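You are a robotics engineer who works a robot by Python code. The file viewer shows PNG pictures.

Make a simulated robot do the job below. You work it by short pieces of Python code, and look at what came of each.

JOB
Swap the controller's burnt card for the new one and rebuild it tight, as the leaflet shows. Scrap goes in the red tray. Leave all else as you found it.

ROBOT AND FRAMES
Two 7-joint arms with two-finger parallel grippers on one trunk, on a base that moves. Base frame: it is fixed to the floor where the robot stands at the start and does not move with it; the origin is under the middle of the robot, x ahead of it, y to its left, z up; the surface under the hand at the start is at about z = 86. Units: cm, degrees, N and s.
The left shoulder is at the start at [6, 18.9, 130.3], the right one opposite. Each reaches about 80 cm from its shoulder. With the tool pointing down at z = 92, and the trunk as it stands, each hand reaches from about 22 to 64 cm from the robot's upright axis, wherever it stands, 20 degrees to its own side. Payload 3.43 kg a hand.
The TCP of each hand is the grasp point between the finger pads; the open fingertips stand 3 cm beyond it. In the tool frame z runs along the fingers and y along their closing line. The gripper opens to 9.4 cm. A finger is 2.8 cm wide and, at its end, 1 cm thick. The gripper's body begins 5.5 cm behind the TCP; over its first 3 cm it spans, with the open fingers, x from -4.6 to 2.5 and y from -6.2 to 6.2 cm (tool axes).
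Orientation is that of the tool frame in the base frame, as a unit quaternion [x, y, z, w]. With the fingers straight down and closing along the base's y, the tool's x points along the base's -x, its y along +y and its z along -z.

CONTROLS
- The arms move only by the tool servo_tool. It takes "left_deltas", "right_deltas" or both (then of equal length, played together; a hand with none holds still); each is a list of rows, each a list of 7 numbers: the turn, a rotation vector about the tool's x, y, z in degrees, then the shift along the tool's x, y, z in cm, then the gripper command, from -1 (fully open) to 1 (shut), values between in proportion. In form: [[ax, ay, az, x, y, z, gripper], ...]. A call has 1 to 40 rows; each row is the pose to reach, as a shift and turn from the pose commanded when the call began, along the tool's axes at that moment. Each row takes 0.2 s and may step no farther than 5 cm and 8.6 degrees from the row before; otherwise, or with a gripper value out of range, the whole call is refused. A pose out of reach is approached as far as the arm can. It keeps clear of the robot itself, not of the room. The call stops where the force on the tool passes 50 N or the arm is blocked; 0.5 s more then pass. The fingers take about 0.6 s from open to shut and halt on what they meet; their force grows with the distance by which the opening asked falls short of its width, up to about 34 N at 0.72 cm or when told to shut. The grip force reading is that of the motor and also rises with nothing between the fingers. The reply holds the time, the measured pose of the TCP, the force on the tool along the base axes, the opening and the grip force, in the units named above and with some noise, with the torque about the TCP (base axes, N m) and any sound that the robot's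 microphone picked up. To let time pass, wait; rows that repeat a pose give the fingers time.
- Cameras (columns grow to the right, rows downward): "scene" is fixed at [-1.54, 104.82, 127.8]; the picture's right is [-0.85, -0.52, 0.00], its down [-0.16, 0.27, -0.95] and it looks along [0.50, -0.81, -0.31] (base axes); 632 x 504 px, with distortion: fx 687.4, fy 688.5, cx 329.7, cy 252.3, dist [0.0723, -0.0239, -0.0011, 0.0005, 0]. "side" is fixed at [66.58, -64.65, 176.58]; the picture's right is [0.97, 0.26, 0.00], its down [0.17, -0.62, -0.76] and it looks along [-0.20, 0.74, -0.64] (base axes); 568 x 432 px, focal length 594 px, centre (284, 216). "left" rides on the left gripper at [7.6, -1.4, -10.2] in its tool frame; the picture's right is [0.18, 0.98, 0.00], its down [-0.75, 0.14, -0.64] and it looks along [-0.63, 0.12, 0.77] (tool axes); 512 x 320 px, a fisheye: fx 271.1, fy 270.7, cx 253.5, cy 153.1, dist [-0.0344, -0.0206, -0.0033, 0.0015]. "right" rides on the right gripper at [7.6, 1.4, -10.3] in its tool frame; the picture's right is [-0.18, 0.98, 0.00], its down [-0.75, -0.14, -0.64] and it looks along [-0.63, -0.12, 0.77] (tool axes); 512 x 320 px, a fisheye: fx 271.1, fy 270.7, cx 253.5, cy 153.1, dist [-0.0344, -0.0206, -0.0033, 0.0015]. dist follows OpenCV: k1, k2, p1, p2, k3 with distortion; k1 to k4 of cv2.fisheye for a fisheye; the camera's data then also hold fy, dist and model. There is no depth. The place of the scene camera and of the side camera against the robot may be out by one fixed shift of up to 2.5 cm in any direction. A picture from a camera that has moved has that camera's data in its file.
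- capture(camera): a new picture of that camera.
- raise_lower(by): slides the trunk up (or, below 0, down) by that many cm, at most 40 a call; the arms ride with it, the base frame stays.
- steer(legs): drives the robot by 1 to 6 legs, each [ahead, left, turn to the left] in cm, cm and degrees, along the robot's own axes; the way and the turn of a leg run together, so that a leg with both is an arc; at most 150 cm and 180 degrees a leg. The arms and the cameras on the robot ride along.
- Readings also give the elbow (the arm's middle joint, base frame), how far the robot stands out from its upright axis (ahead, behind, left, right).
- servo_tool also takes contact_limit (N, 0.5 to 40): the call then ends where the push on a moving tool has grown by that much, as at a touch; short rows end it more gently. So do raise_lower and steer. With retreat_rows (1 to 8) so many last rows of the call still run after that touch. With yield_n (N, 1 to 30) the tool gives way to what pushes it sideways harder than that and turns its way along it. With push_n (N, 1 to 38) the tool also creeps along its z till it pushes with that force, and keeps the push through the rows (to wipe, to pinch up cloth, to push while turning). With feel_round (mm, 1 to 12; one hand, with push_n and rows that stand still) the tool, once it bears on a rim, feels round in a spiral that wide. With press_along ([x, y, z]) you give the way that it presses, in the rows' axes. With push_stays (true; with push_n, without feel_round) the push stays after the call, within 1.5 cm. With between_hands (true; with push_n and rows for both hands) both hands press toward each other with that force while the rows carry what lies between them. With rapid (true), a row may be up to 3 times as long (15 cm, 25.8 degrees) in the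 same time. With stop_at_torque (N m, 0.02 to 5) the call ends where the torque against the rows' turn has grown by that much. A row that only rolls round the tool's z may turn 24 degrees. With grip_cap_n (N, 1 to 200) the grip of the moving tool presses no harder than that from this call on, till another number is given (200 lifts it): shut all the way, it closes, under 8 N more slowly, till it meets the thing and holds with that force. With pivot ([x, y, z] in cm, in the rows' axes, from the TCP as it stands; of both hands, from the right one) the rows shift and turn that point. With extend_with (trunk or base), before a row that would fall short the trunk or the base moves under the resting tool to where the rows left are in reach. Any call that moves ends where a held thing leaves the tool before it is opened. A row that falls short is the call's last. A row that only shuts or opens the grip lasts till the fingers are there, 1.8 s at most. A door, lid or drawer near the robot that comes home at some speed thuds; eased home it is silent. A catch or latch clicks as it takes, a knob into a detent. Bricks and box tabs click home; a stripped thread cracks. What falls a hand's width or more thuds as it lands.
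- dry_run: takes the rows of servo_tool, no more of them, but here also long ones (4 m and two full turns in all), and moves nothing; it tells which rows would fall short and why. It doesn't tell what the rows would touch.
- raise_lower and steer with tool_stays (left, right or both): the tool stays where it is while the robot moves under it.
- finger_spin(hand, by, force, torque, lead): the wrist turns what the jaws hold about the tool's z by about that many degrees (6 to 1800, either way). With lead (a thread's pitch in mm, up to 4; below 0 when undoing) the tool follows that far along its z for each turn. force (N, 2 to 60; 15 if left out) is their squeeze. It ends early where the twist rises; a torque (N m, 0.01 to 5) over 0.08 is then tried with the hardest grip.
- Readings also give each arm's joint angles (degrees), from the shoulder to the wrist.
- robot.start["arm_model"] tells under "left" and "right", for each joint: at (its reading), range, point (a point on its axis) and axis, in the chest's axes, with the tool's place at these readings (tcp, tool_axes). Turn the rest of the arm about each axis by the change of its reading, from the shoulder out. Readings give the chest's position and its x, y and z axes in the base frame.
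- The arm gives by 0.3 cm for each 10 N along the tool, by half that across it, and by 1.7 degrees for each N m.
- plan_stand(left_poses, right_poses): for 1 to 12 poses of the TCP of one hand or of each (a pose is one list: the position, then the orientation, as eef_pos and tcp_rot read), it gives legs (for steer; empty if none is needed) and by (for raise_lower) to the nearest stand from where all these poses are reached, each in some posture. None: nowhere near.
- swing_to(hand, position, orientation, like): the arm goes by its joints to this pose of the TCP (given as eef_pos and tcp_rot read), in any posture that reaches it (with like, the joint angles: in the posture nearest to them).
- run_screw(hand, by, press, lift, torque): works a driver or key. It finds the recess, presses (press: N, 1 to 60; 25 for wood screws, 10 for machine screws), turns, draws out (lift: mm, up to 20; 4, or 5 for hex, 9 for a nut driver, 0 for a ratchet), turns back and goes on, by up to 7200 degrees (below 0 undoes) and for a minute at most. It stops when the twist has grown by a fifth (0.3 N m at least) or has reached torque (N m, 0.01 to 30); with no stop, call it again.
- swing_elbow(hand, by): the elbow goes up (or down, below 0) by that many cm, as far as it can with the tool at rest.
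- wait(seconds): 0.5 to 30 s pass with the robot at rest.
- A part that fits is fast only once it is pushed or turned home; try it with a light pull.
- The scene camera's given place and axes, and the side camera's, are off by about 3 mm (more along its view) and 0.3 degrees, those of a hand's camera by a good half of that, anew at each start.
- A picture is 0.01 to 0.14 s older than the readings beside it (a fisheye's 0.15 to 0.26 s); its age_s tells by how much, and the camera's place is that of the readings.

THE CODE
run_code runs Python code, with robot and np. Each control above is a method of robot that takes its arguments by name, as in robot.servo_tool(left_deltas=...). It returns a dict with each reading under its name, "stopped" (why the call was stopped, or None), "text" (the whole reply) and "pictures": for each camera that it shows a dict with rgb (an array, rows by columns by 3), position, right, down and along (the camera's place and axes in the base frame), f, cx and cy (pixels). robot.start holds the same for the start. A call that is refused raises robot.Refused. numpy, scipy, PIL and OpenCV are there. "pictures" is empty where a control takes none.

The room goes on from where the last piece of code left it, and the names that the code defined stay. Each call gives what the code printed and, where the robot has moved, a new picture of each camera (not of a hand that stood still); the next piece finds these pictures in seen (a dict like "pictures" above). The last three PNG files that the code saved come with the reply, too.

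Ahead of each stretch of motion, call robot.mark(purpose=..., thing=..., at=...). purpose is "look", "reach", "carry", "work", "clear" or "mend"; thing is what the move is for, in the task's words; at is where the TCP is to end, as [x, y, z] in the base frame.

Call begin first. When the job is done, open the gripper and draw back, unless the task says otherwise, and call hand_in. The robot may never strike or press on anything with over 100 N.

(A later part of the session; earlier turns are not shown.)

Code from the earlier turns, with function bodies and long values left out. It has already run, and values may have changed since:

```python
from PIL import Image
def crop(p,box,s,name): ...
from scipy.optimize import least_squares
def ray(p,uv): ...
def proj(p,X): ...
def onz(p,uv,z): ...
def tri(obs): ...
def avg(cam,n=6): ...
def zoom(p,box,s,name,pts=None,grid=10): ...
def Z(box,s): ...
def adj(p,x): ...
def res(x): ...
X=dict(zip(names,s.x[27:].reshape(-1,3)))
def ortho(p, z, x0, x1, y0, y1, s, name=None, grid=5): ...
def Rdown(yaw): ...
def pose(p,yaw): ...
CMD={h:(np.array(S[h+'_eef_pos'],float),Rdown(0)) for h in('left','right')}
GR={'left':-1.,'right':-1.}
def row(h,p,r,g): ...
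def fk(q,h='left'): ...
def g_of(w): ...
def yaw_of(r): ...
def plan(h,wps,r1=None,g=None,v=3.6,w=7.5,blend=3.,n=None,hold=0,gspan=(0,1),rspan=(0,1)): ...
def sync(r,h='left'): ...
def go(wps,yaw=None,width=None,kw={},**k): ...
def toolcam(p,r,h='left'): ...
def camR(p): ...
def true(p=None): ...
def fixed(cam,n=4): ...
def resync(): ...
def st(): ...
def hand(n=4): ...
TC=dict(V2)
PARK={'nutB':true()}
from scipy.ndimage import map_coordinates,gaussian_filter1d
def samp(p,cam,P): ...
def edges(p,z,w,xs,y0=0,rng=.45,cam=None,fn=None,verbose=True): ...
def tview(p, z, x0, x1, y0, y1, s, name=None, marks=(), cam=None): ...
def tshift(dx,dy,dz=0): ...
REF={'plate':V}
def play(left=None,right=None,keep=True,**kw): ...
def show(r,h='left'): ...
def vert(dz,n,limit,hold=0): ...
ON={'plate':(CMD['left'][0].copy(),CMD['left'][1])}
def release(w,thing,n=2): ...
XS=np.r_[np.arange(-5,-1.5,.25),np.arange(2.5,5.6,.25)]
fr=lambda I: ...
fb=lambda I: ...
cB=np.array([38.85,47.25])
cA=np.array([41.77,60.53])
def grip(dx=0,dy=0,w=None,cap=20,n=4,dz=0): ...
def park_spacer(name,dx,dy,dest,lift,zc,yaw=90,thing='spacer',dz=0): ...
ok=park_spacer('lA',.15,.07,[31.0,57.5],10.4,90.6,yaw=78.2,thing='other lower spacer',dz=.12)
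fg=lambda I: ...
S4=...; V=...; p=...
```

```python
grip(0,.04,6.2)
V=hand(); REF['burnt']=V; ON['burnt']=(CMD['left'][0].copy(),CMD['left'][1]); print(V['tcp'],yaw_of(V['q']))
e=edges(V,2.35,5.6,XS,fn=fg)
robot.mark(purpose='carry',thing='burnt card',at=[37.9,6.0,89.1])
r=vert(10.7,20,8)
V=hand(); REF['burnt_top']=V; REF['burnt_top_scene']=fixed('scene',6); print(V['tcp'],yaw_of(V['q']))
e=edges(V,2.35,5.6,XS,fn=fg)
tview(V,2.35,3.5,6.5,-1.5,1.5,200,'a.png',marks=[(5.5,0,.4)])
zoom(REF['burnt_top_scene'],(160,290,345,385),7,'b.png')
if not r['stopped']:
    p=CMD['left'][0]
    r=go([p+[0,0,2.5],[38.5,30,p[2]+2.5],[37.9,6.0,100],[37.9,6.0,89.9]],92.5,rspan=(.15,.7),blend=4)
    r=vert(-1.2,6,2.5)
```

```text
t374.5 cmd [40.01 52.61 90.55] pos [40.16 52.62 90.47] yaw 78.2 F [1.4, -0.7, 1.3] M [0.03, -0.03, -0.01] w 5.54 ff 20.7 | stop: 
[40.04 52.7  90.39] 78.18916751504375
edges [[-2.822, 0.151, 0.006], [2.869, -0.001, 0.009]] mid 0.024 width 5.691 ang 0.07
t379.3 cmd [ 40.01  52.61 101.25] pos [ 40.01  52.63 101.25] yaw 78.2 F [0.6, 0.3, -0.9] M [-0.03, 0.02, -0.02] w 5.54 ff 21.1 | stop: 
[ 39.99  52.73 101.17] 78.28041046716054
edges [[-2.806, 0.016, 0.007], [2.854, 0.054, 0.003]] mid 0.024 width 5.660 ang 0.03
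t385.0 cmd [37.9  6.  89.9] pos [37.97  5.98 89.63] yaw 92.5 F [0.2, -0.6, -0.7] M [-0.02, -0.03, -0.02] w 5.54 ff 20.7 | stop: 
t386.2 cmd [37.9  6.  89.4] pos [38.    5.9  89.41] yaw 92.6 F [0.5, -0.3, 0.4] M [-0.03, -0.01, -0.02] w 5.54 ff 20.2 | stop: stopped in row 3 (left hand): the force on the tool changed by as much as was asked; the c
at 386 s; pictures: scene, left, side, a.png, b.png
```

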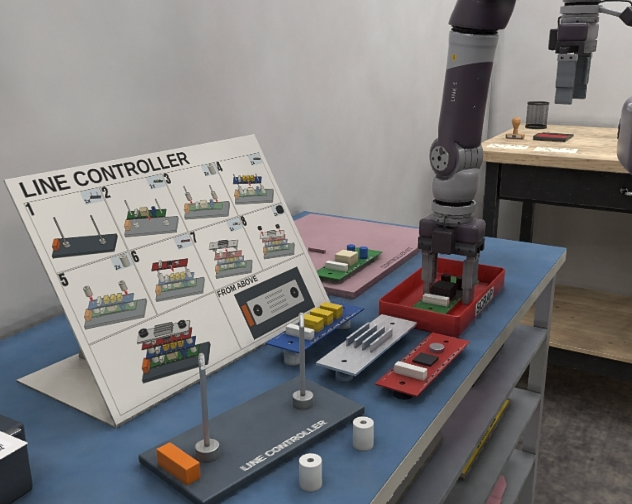

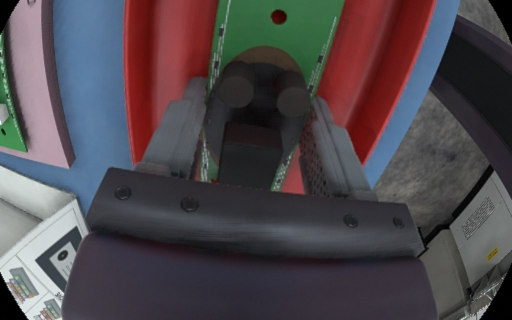

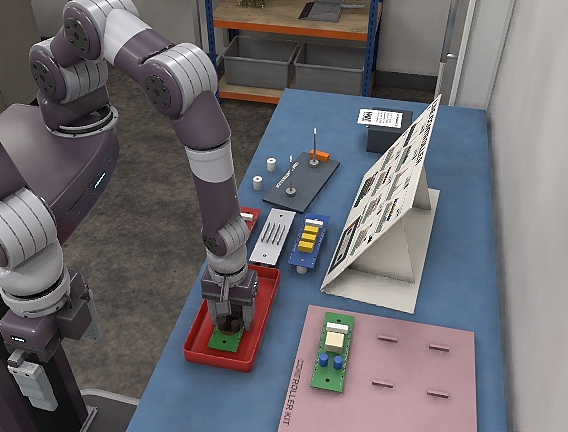

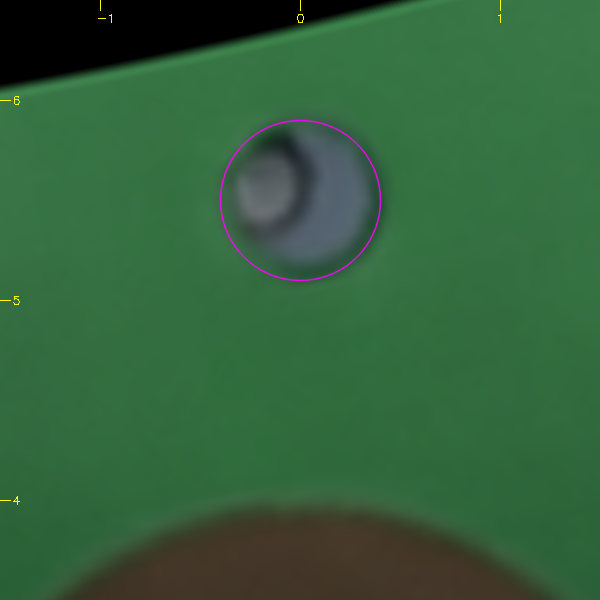

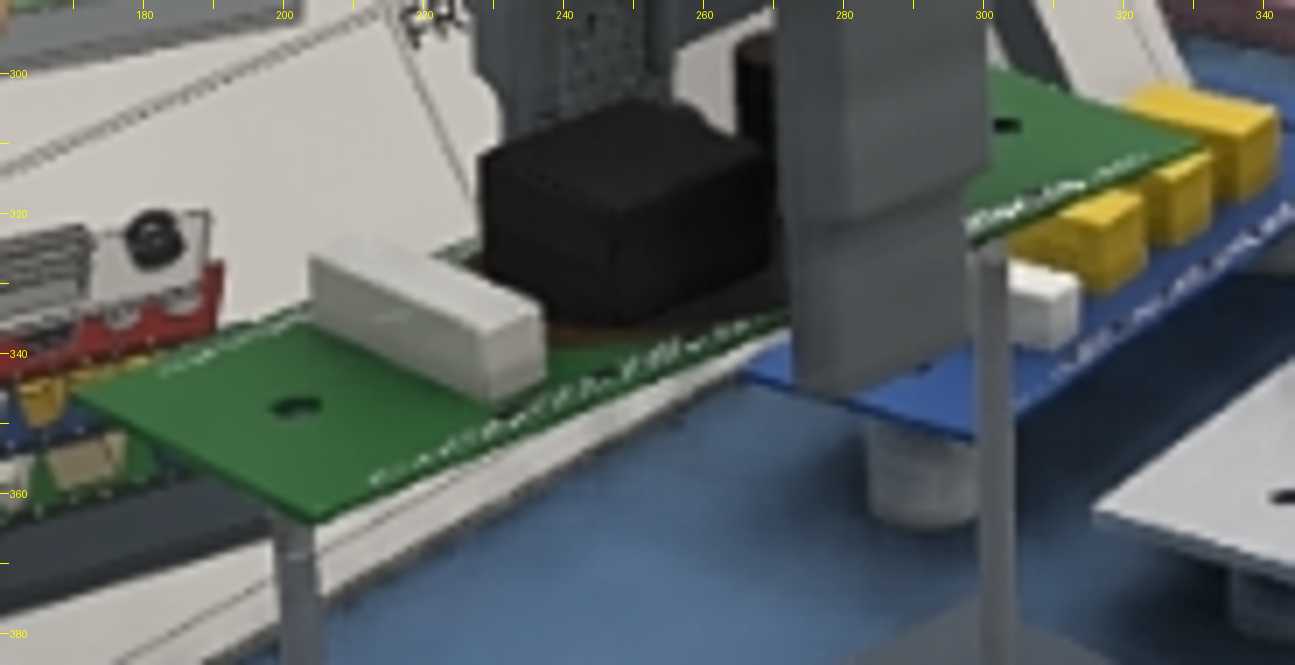

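```python
release(7.0,'burnt card')
p=CMD['left'][0]
robot.mark(purpose='reach',thing='new card',at=[58.45,2.15,90.2])
r=go([[p[0],p[1],97],[58.45,2.15,97],[58.45,2.15,92.3]],92.6,7.2,blend=3,hold=1)
V=hand(); print(V['tcp'],yaw_of(V['q']),np.degrees(V['q'].apply([0,0,1])[:2]),r['left_joint angles'])
for z in(4.3,4.5,4.7): e=edges(V,z,5.6,XS,fn=lambda I:I[...,1]-I[...,0])
tview(V,4.5,-7,8,-4,4,70,'a.png',marks=[(5.5,0,.4)]);
```

```text
t386.9 cmd [37.9  6.  89.4] pos [37.96  5.87 89.43] yaw 92.6 F [0.4, -0.1, 0.7] M [0.0, 0.02, -0.03] w 7.05 ff 0.1 | stop: 
t389.8 cmd [58.45  2.15 92.3 ] pos [58.49  2.18 92.3 ] yaw 92.6 F [0.6, -0.6, -0.2] M [-0.03, -0.02, -0.03] w 7.15 ff 0.2 | stop: 
[58.47  2.34 92.24] 92.39515507145194 [0.23 0.15] [-17.7, 86.0, 8.5, 33.5, -0.2, 51.8, 110.3]
edges [[-2.763, -0.002, 0.003], [2.708, -0.058, 0.005]] mid -0.027 width 5.471 ang -0.03
edges [[-2.782, 0.047, 0.006], [2.767, -0.067, 0.008]] mid -0.008 width 5.549 ang -0.01
edges [[-2.796, 0.008, 0.006], [2.825, -0.058, 0.007]] mid 0.014 width 5.621 ang -0.02
at 390 s; pictures: scene, left, side, a.png
```

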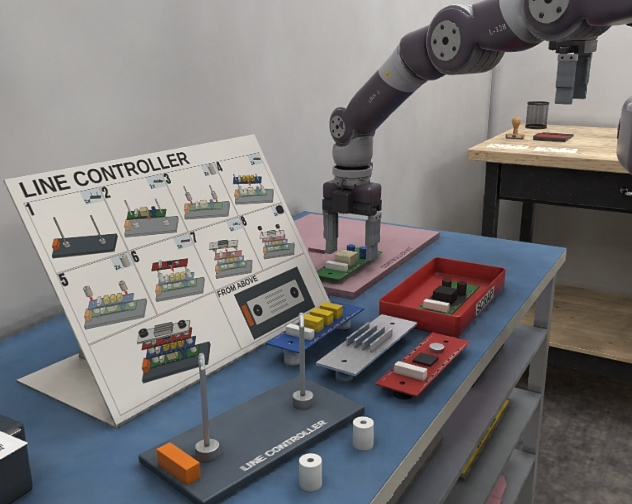

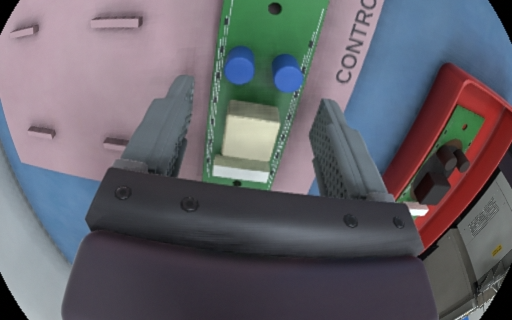

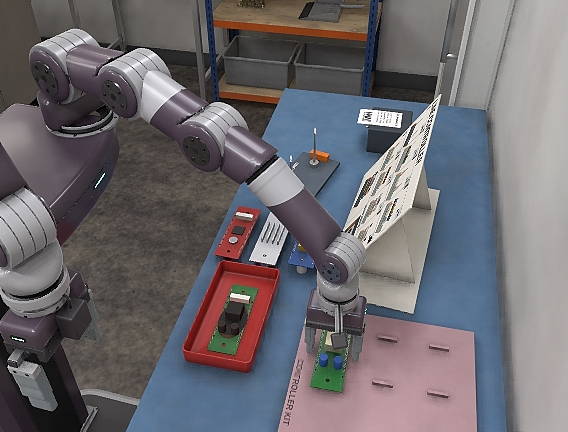

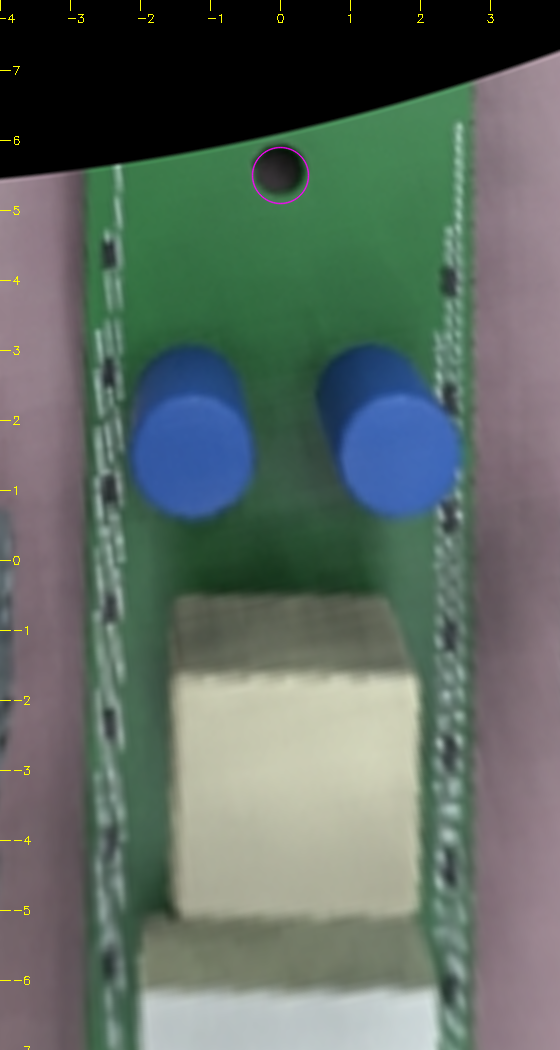

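```python
r=vert(-2.3,5,3)
grip(0.03,0,6.2)
V=hand(); REF['new']=V; print(V['tcp'],yaw_of(V['q']))
fg2=lambda I:I[...,1]-I[...,0]
e=edges(V,2.35,5.6,XS,fn=fg2)
a=tview(V,2.35,-6,7,-4,4,70,marks=[(5.5,0,.4)]); b=tview(REF['burnt_top'],2.35,-6,7,-4,4,70,marks=[(5.5,0,.4)])
Image.fromarray(np.hstack([a,b])).save('a.png')
```

```text
t391.6 cmd [58.45  2.15 90.28] pos [58.53  2.13 90.23] yaw 92.6 F [-0.7, -0.2, 0.4] M [-0.01, 0.02, 0.0] w 7.15 ff 0.1 | stop: stopped in row 5 (left hand): the force on the tool changed by as much as was asked; the c
t393.3 cmd [58.45  2.12 90.28] pos [58.51  2.13 90.25] yaw 92.4 F [-1.0, -1.1, 2.6] M [-0.02, -0.06, -0.02] w 5.54 ff 19.5 | stop: 
[58.49  2.21 90.46] 92.46148598814253
edges [[-2.785, -0.152, 0.005], [2.777, 0.031, 0.005]] mid -0.004 width 5.562 ang -0.06
at 393 s; pictures: scene, left, side, a.png
```

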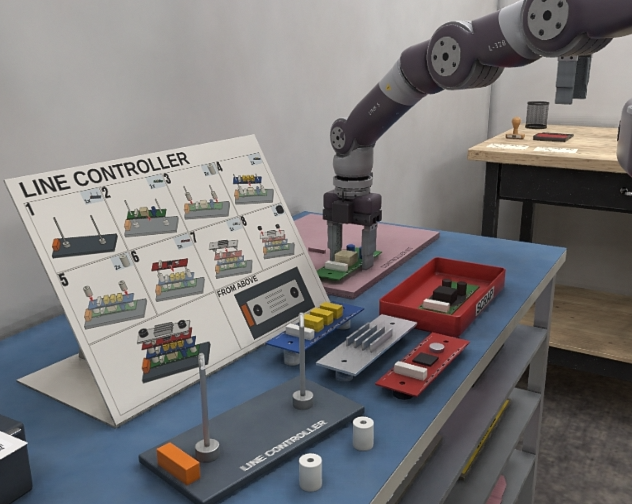

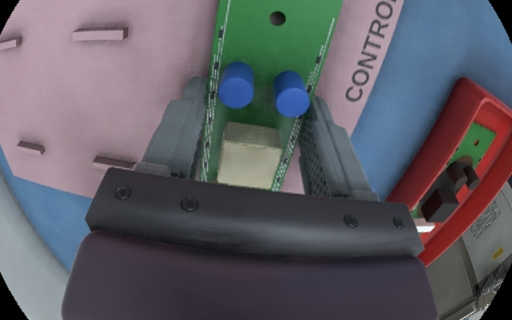

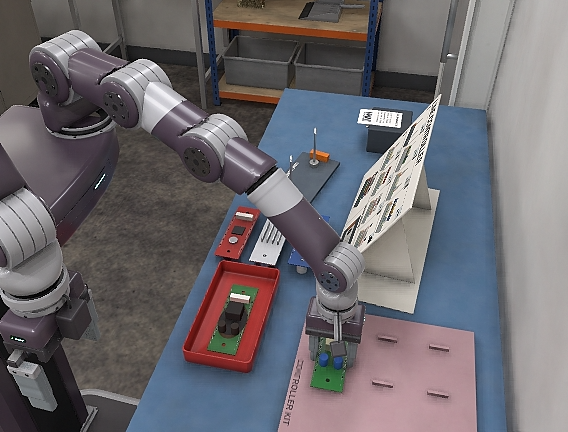

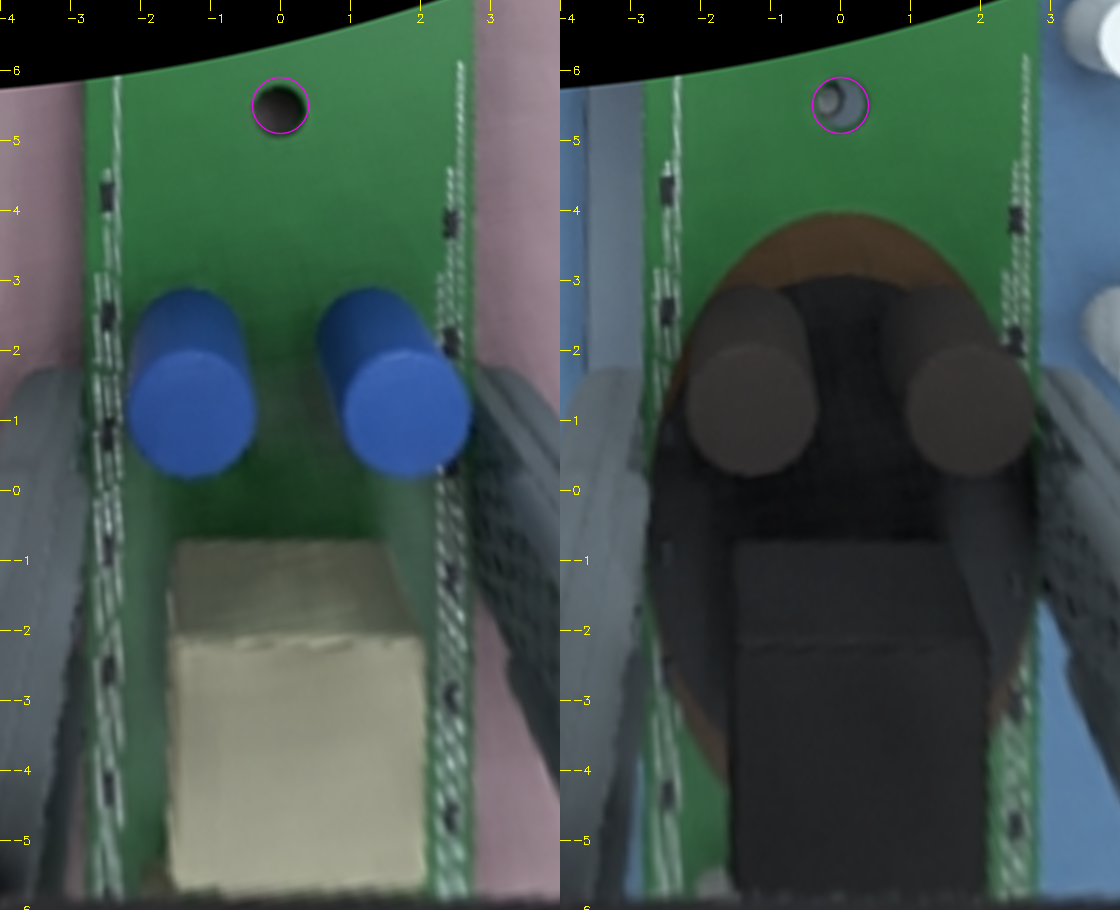

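```python
p=CMD['left'][0]; G=np.array([40.07,52.55])
robot.mark(purpose='carry',thing='new card',at=[*G,90.55])
r=go([[p[0],p[1],98],[47,14,104.5],[*G,104.5],[*G,101.25]],78.2,rspan=(.25,.8),blend=5,hold=2)
V=hand(6); print(V['tcp'],yaw_of(V['q']),np.degrees(V['q'].apply([0,0,1])[:2]))
e=edges(V,2.35,5.6,XS,fn=fg)
def line_edge(p,z,y0,xs,rng=.6):
    ys=y0+np.arange(-rng,rng,.01)
    P=np.stack(np.broadcast_arrays(np.array(xs)[:,None],ys[None],z),-1)
    I=samp(p,TC,P); G=np.linalg.norm(gaussian_filter1d(I,6,axis=1,order=1),axis=-1)
    e=ys[G.argmax(1)]
    s=least_squares(lambda k:(k[0]+k[1]*np.array(xs)-e)/.03,[np.median(e),0],loss='cauchy')
    return round(s.x[0],3),round(np.degrees(np.arctan(s.x[1])),2),round(np.median(np.abs(s.fun))*.03,3)
a=tview(V,2.35,4.5,6.5,-1,1,250,marks=[(5.44,0,.4)]); b=tview(REF['burnt_top'],2.35,4.5,6.5,-1,1,250,marks=[(5.51,0,.4)])
Image.fromarray(np.hstack([a,b])).save('a.png')
a=tview(V,14.7,-16,6,-9,9,35); b=tview(REF['burnt_top'],14.7,-16,6,-9,9,35)
Image.fromarray(np.hstack([a,b])).save('c.png')
S4=fixed('scene',6); zoom(S4,(160,290,345,385),7,'b.png')
```

```text
t400.2 cmd [ 40.07  52.55 101.25] pos [ 40.07  52.59 101.27] yaw 78.1 F [0.5, 0.0, -1.0] M [-0.01, 0.0, 0.01] w 5.54 ff 20.6 | stop: 
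[ 40.13  52.6  101.3 ] 78.02632633647664 [0.11 0.15]
edges [[-2.784, -0.219, 0.005], [2.773, 0.043, 0.005]] mid -0.006 width 5.557 ang -0.09
at 400 s; pictures: scene, left, side, a.png, c.png, b.png
```

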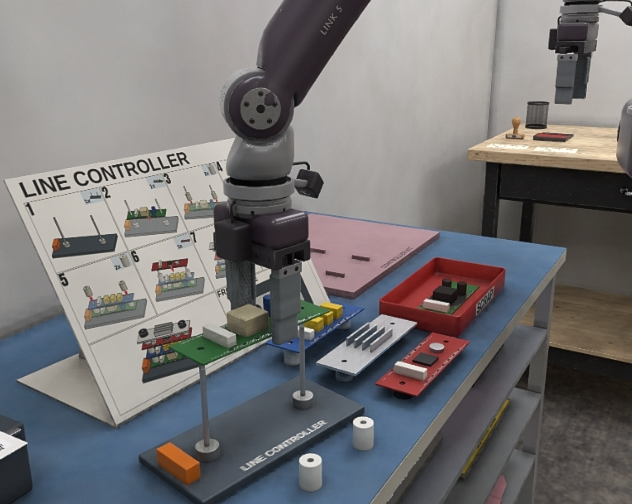

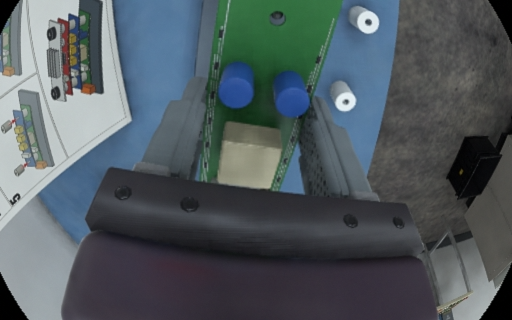

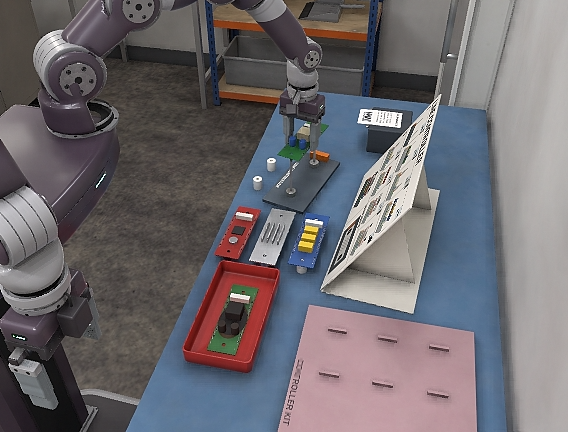

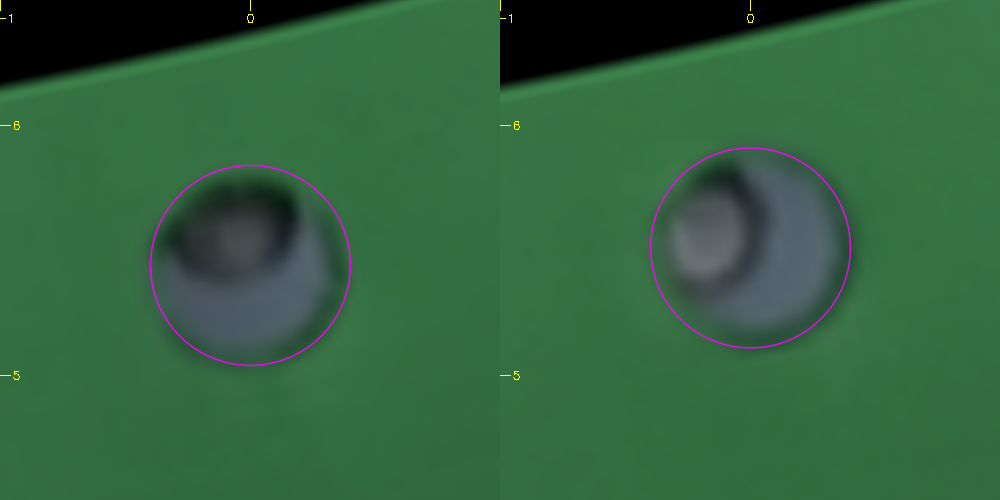

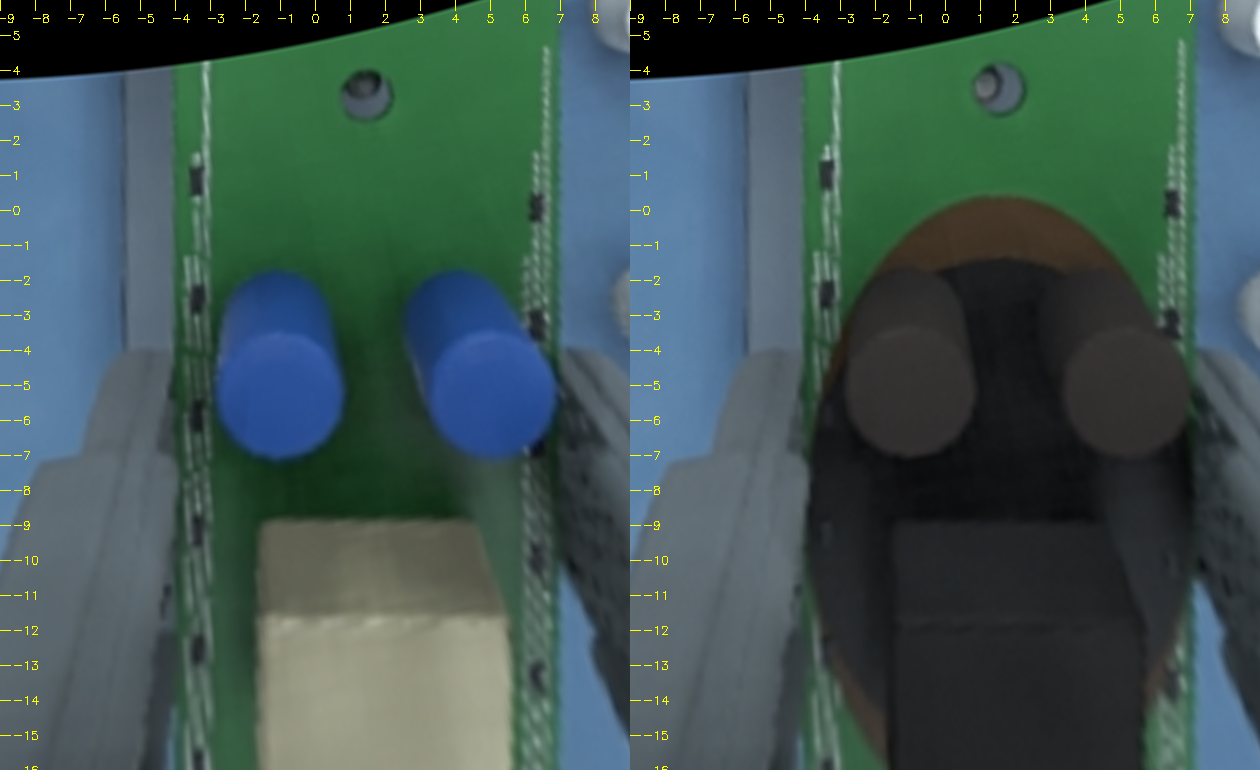

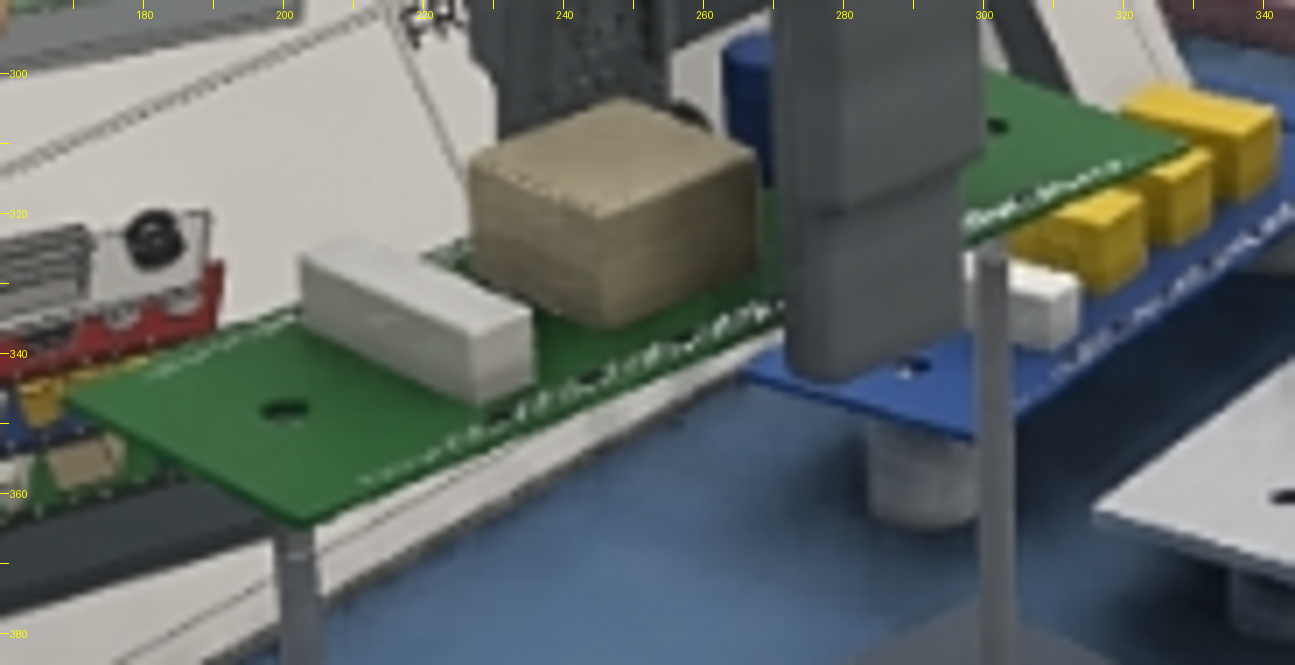

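```python
def thread(total,first=1.4,limit=4):
    p,q=CMD['left']; zs=list(np.arange(.2,first+.01,.2)); 
    n=int(np.ceil((total-1.-first)/.5)); zs+=list(np.linspace(first,total-1.,n+1)[1:]); zs+=list(np.linspace(total-1.,total,5)[1:])
    return play(left=[(p-[0,0,z],q,GR['left']) for z in zs],contact_limit=limit)
r=thread(11.0)
V=hand(); print(V['tcp'],yaw_of(V['q'])); e=edges(V,2.35,5.6,XS,fn=fg)
S4=fixed('scene'); zoom(S4,(130,290,380,504),5,'b.png',pts=proj(S4,[X[n] for n in('gr-+','gr--','ba-+','ba--','ba++','rodA')]))
```

```text
t402.7 cmd [40.07 52.55 99.4 ] pos [40.31 52.59 99.42] yaw 78.1 F [-0.5, -0.3, 0.0] M [0.11, -0.01, 0.04] w 5.54 ff 20.1 | stop: stopped in row 10 (left hand): the force on the tool changed by as much as was asked; the 
[40.17 52.65 99.37] 78.03863921046246
edges [[-2.784, -0.171, 0.004], [2.774, -0.042, 0.004]] mid -0.005 width 5.558 ang -0.11
at 403 s; pictures: scene, left, side, b.png
```

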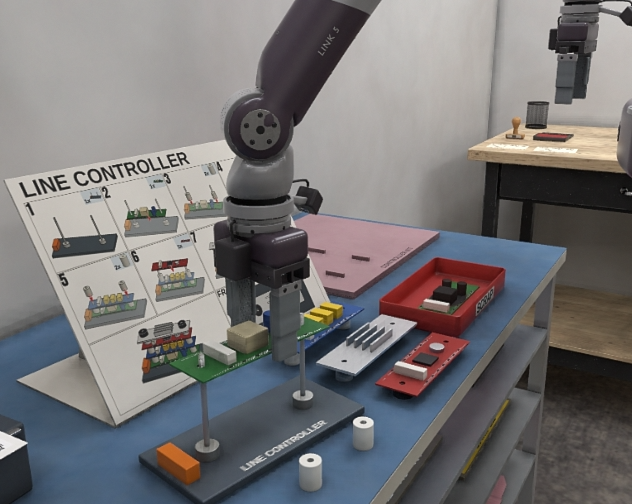

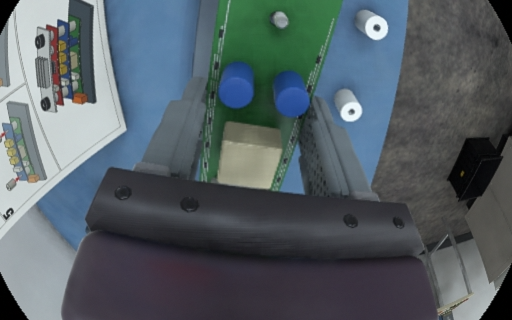

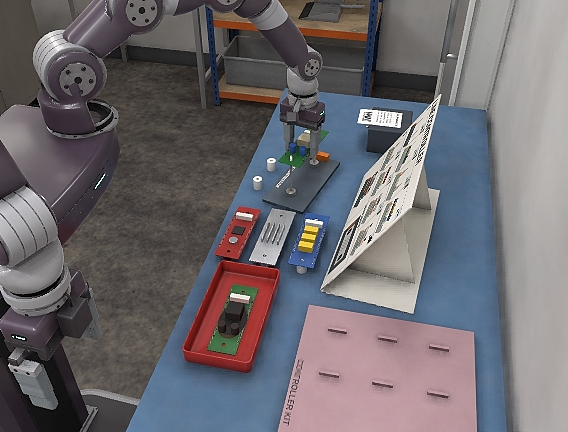

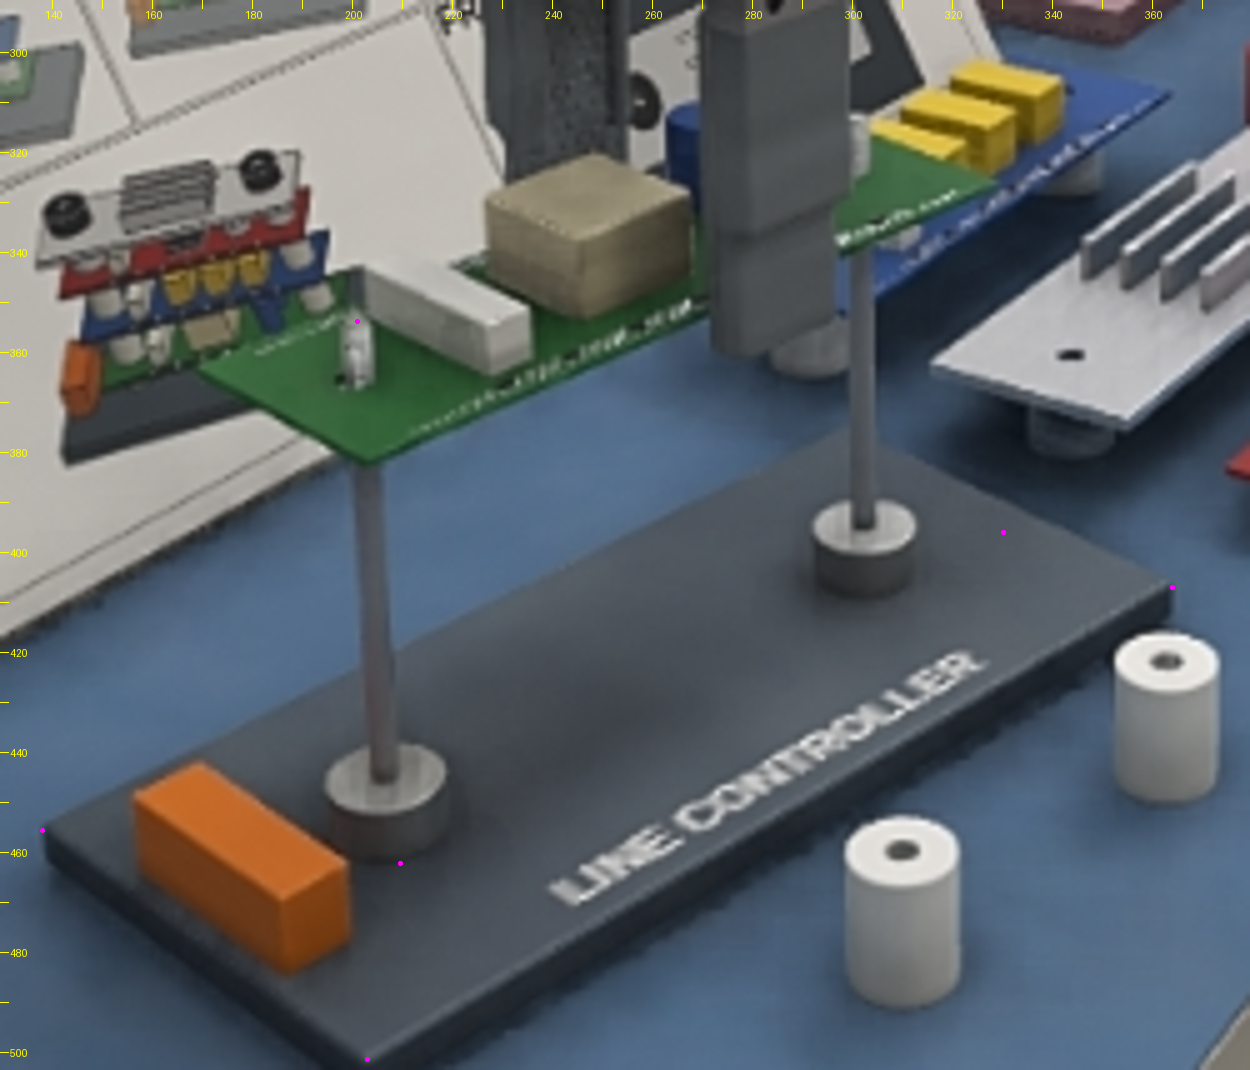

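```python
p=CMD['left'][0]+[-.06,0,0]; CMD_q=Rdown(78.45)
tot=p[2]-90.25
zs=[0,.1,.3]+list(np.linspace(.7,tot-1,17))+list(np.linspace(tot-.75,tot,4))
r=play(left=[(p-[0,0,z],CMD_q,GR['left']) for z in zs],contact_limit=5)
V=hand(); print(V['tcp'],yaw_of(V['q'])); e=edges(V,2.35,5.6,XS,fn=fg)
S4=fixed('scene'); zoom(S4,(130,290,380,504),5,'b.png',pts=proj(S4,[X[n] for n in('gr-+','gr--','ba-+','ba--','ba++','rodA')]))
```

```text
t403.9 cmd [40.01 52.55 99.45] pos [40.09 52.58 99.45] yaw 78.1 F [-0.4, -0.3, 0.2] M [-0.14, -0.01, -0.01] w 5.54 ff 20.1 | stop: stopped in row 4 (left hand): the force on the tool changed by as much as was asked; the c
[40.03 52.71 99.44] 78.0063753488153
edges [[-2.789, -0.149, 0.006], [2.774, -0.032, 0.005]] mid -0.008 width 5.563 ang -0.09
at 404 s; pictures: scene, side, b.png
```

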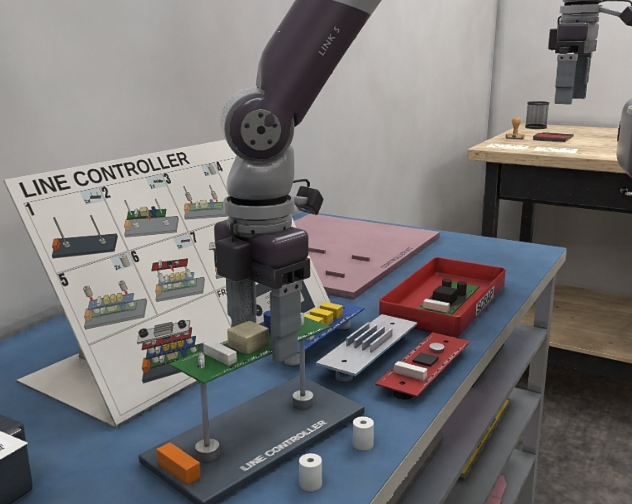

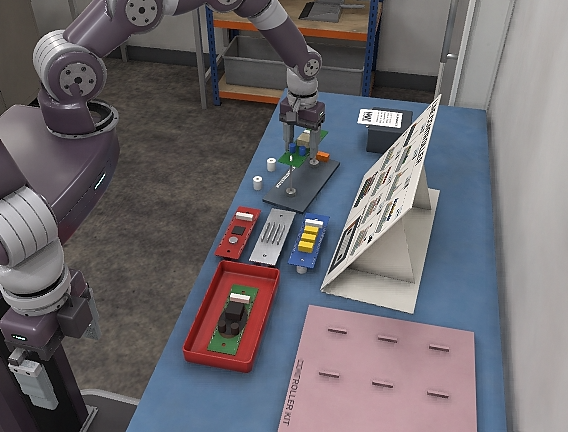

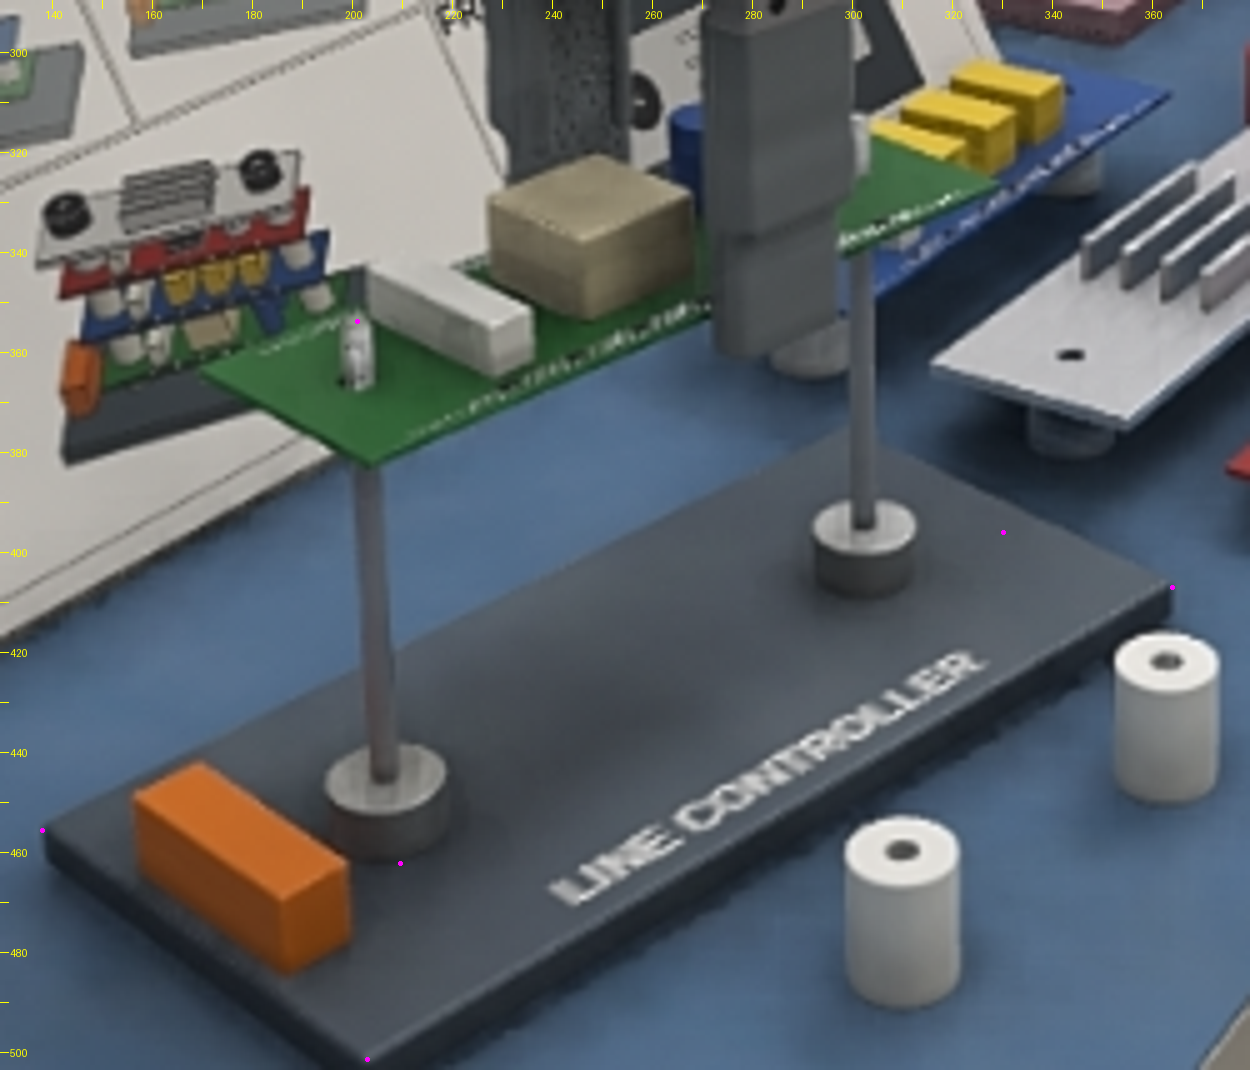

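```python
V=hand(10); S4=fixed('scene',10)
a=tview(V,2.47,4.4,6.4,-1,1,250,marks=[(5.41,0,.375)]); b=tview(REF['plate'],2.2,4.4,6.4,-1,1,250,marks=[(5.38,0,.375)])
Image.fromarray(np.hstack([a,b])).save('a.png')
zoom(S4,(190,345,215,375),30,'b.png',grid=5)
S0=REF['burnt_top_scene']
zoom(REF['burnt'],(290,80,370,180),10,'c.png')
```

```text
at 404 s; pictures: a.png, b.png, c.png
```

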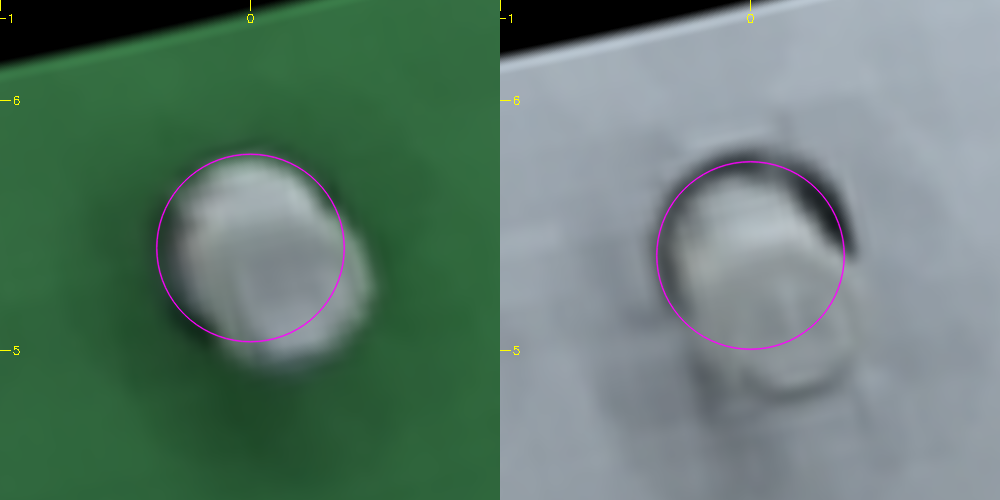

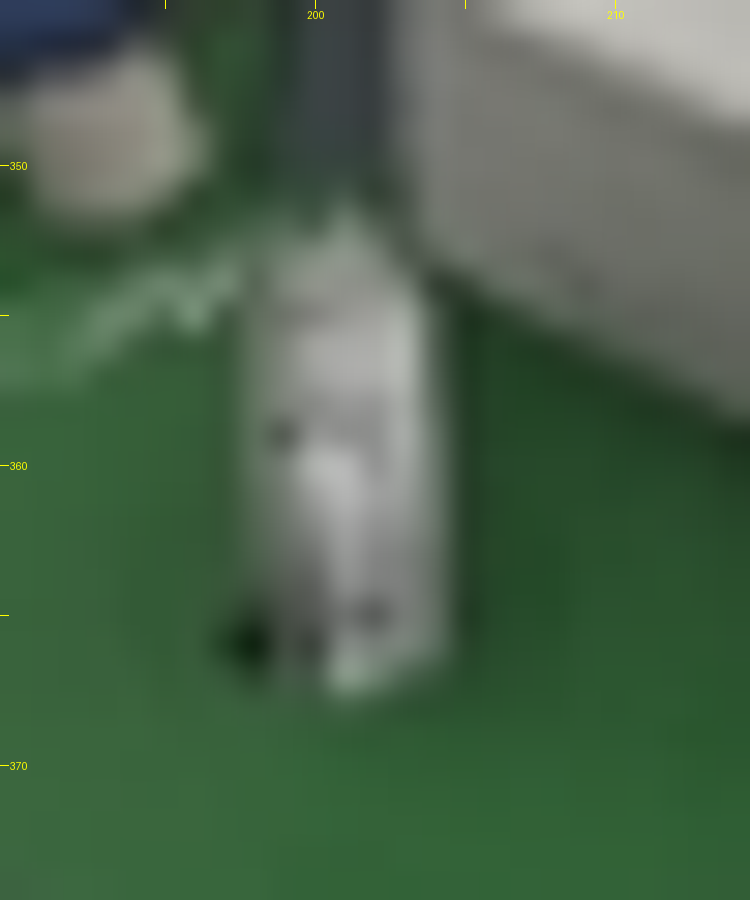

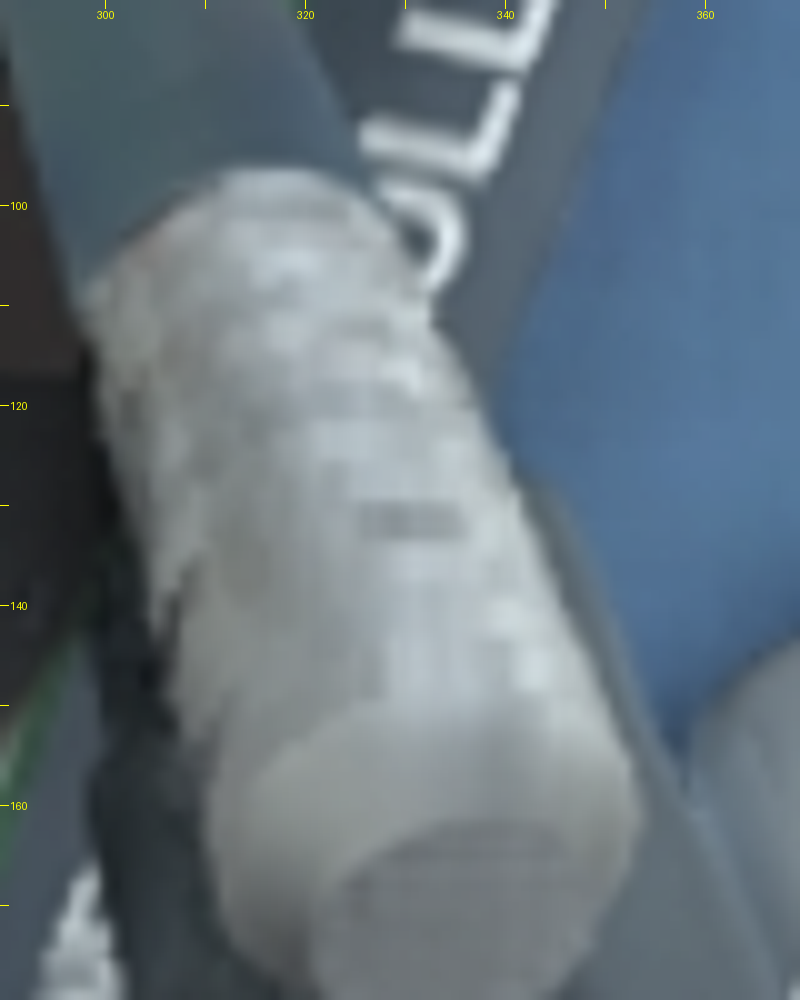

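```python
p=CMD['left'][0]+[-.06,-.04,0]; q=CMD['left'][1]
r=play(left=[(p+[0,0,.12],q,GR['left'])]*2)
V=hand(6); S4=fixed('scene',6)
a=tview(V,2.47,4.4,6.4,-1,1,250,'a.png',marks=[(5.41,0,.375)])
zoom(S4,(190,345,215,375),20,'c.png',grid=5)
r=thread(CMD['left'][0][2]-90.25,first=.8,limit=5)
V=hand(); print(V['tcp'],yaw_of(V['q'])); e=edges(V,2.35,5.6,XS,fn=fg)
S4=fixed('scene'); zoom(S4,(130,290,380,504),5,'b.png',pts=proj(S4,[X[n] for n in('gr-+','gr--','ba-+','ba--','ba++','rodA')]))
```

```text
t404.8 cmd [39.95 52.51 99.57] pos [39.99 52.59 99.44] yaw 78.1 F [0.3, -0.4, -0.8] M [0.0, 0.01, -0.05] w 5.54 ff 19.3 | stop: 
t405.9 cmd [39.95 52.51 99.36] pos [40.05 52.56 99.41] yaw 78.1 F [-0.3, -0.4, 0.6] M [0.14, -0.04, 0.03] w 5.54 ff 20.0 | stop: stopped in row 3 (left hand): the force on the tool changed by as much as was asked; the c
[39.94 52.65 99.31] 78.14232106436157
edges [[-2.787, -0.173, 0.005], [2.775, -0.007, 0.005]] mid -0.006 width 5.561 ang -0.09
at 406 s; pictures: scene, side, a.png, c.png, b.png
```

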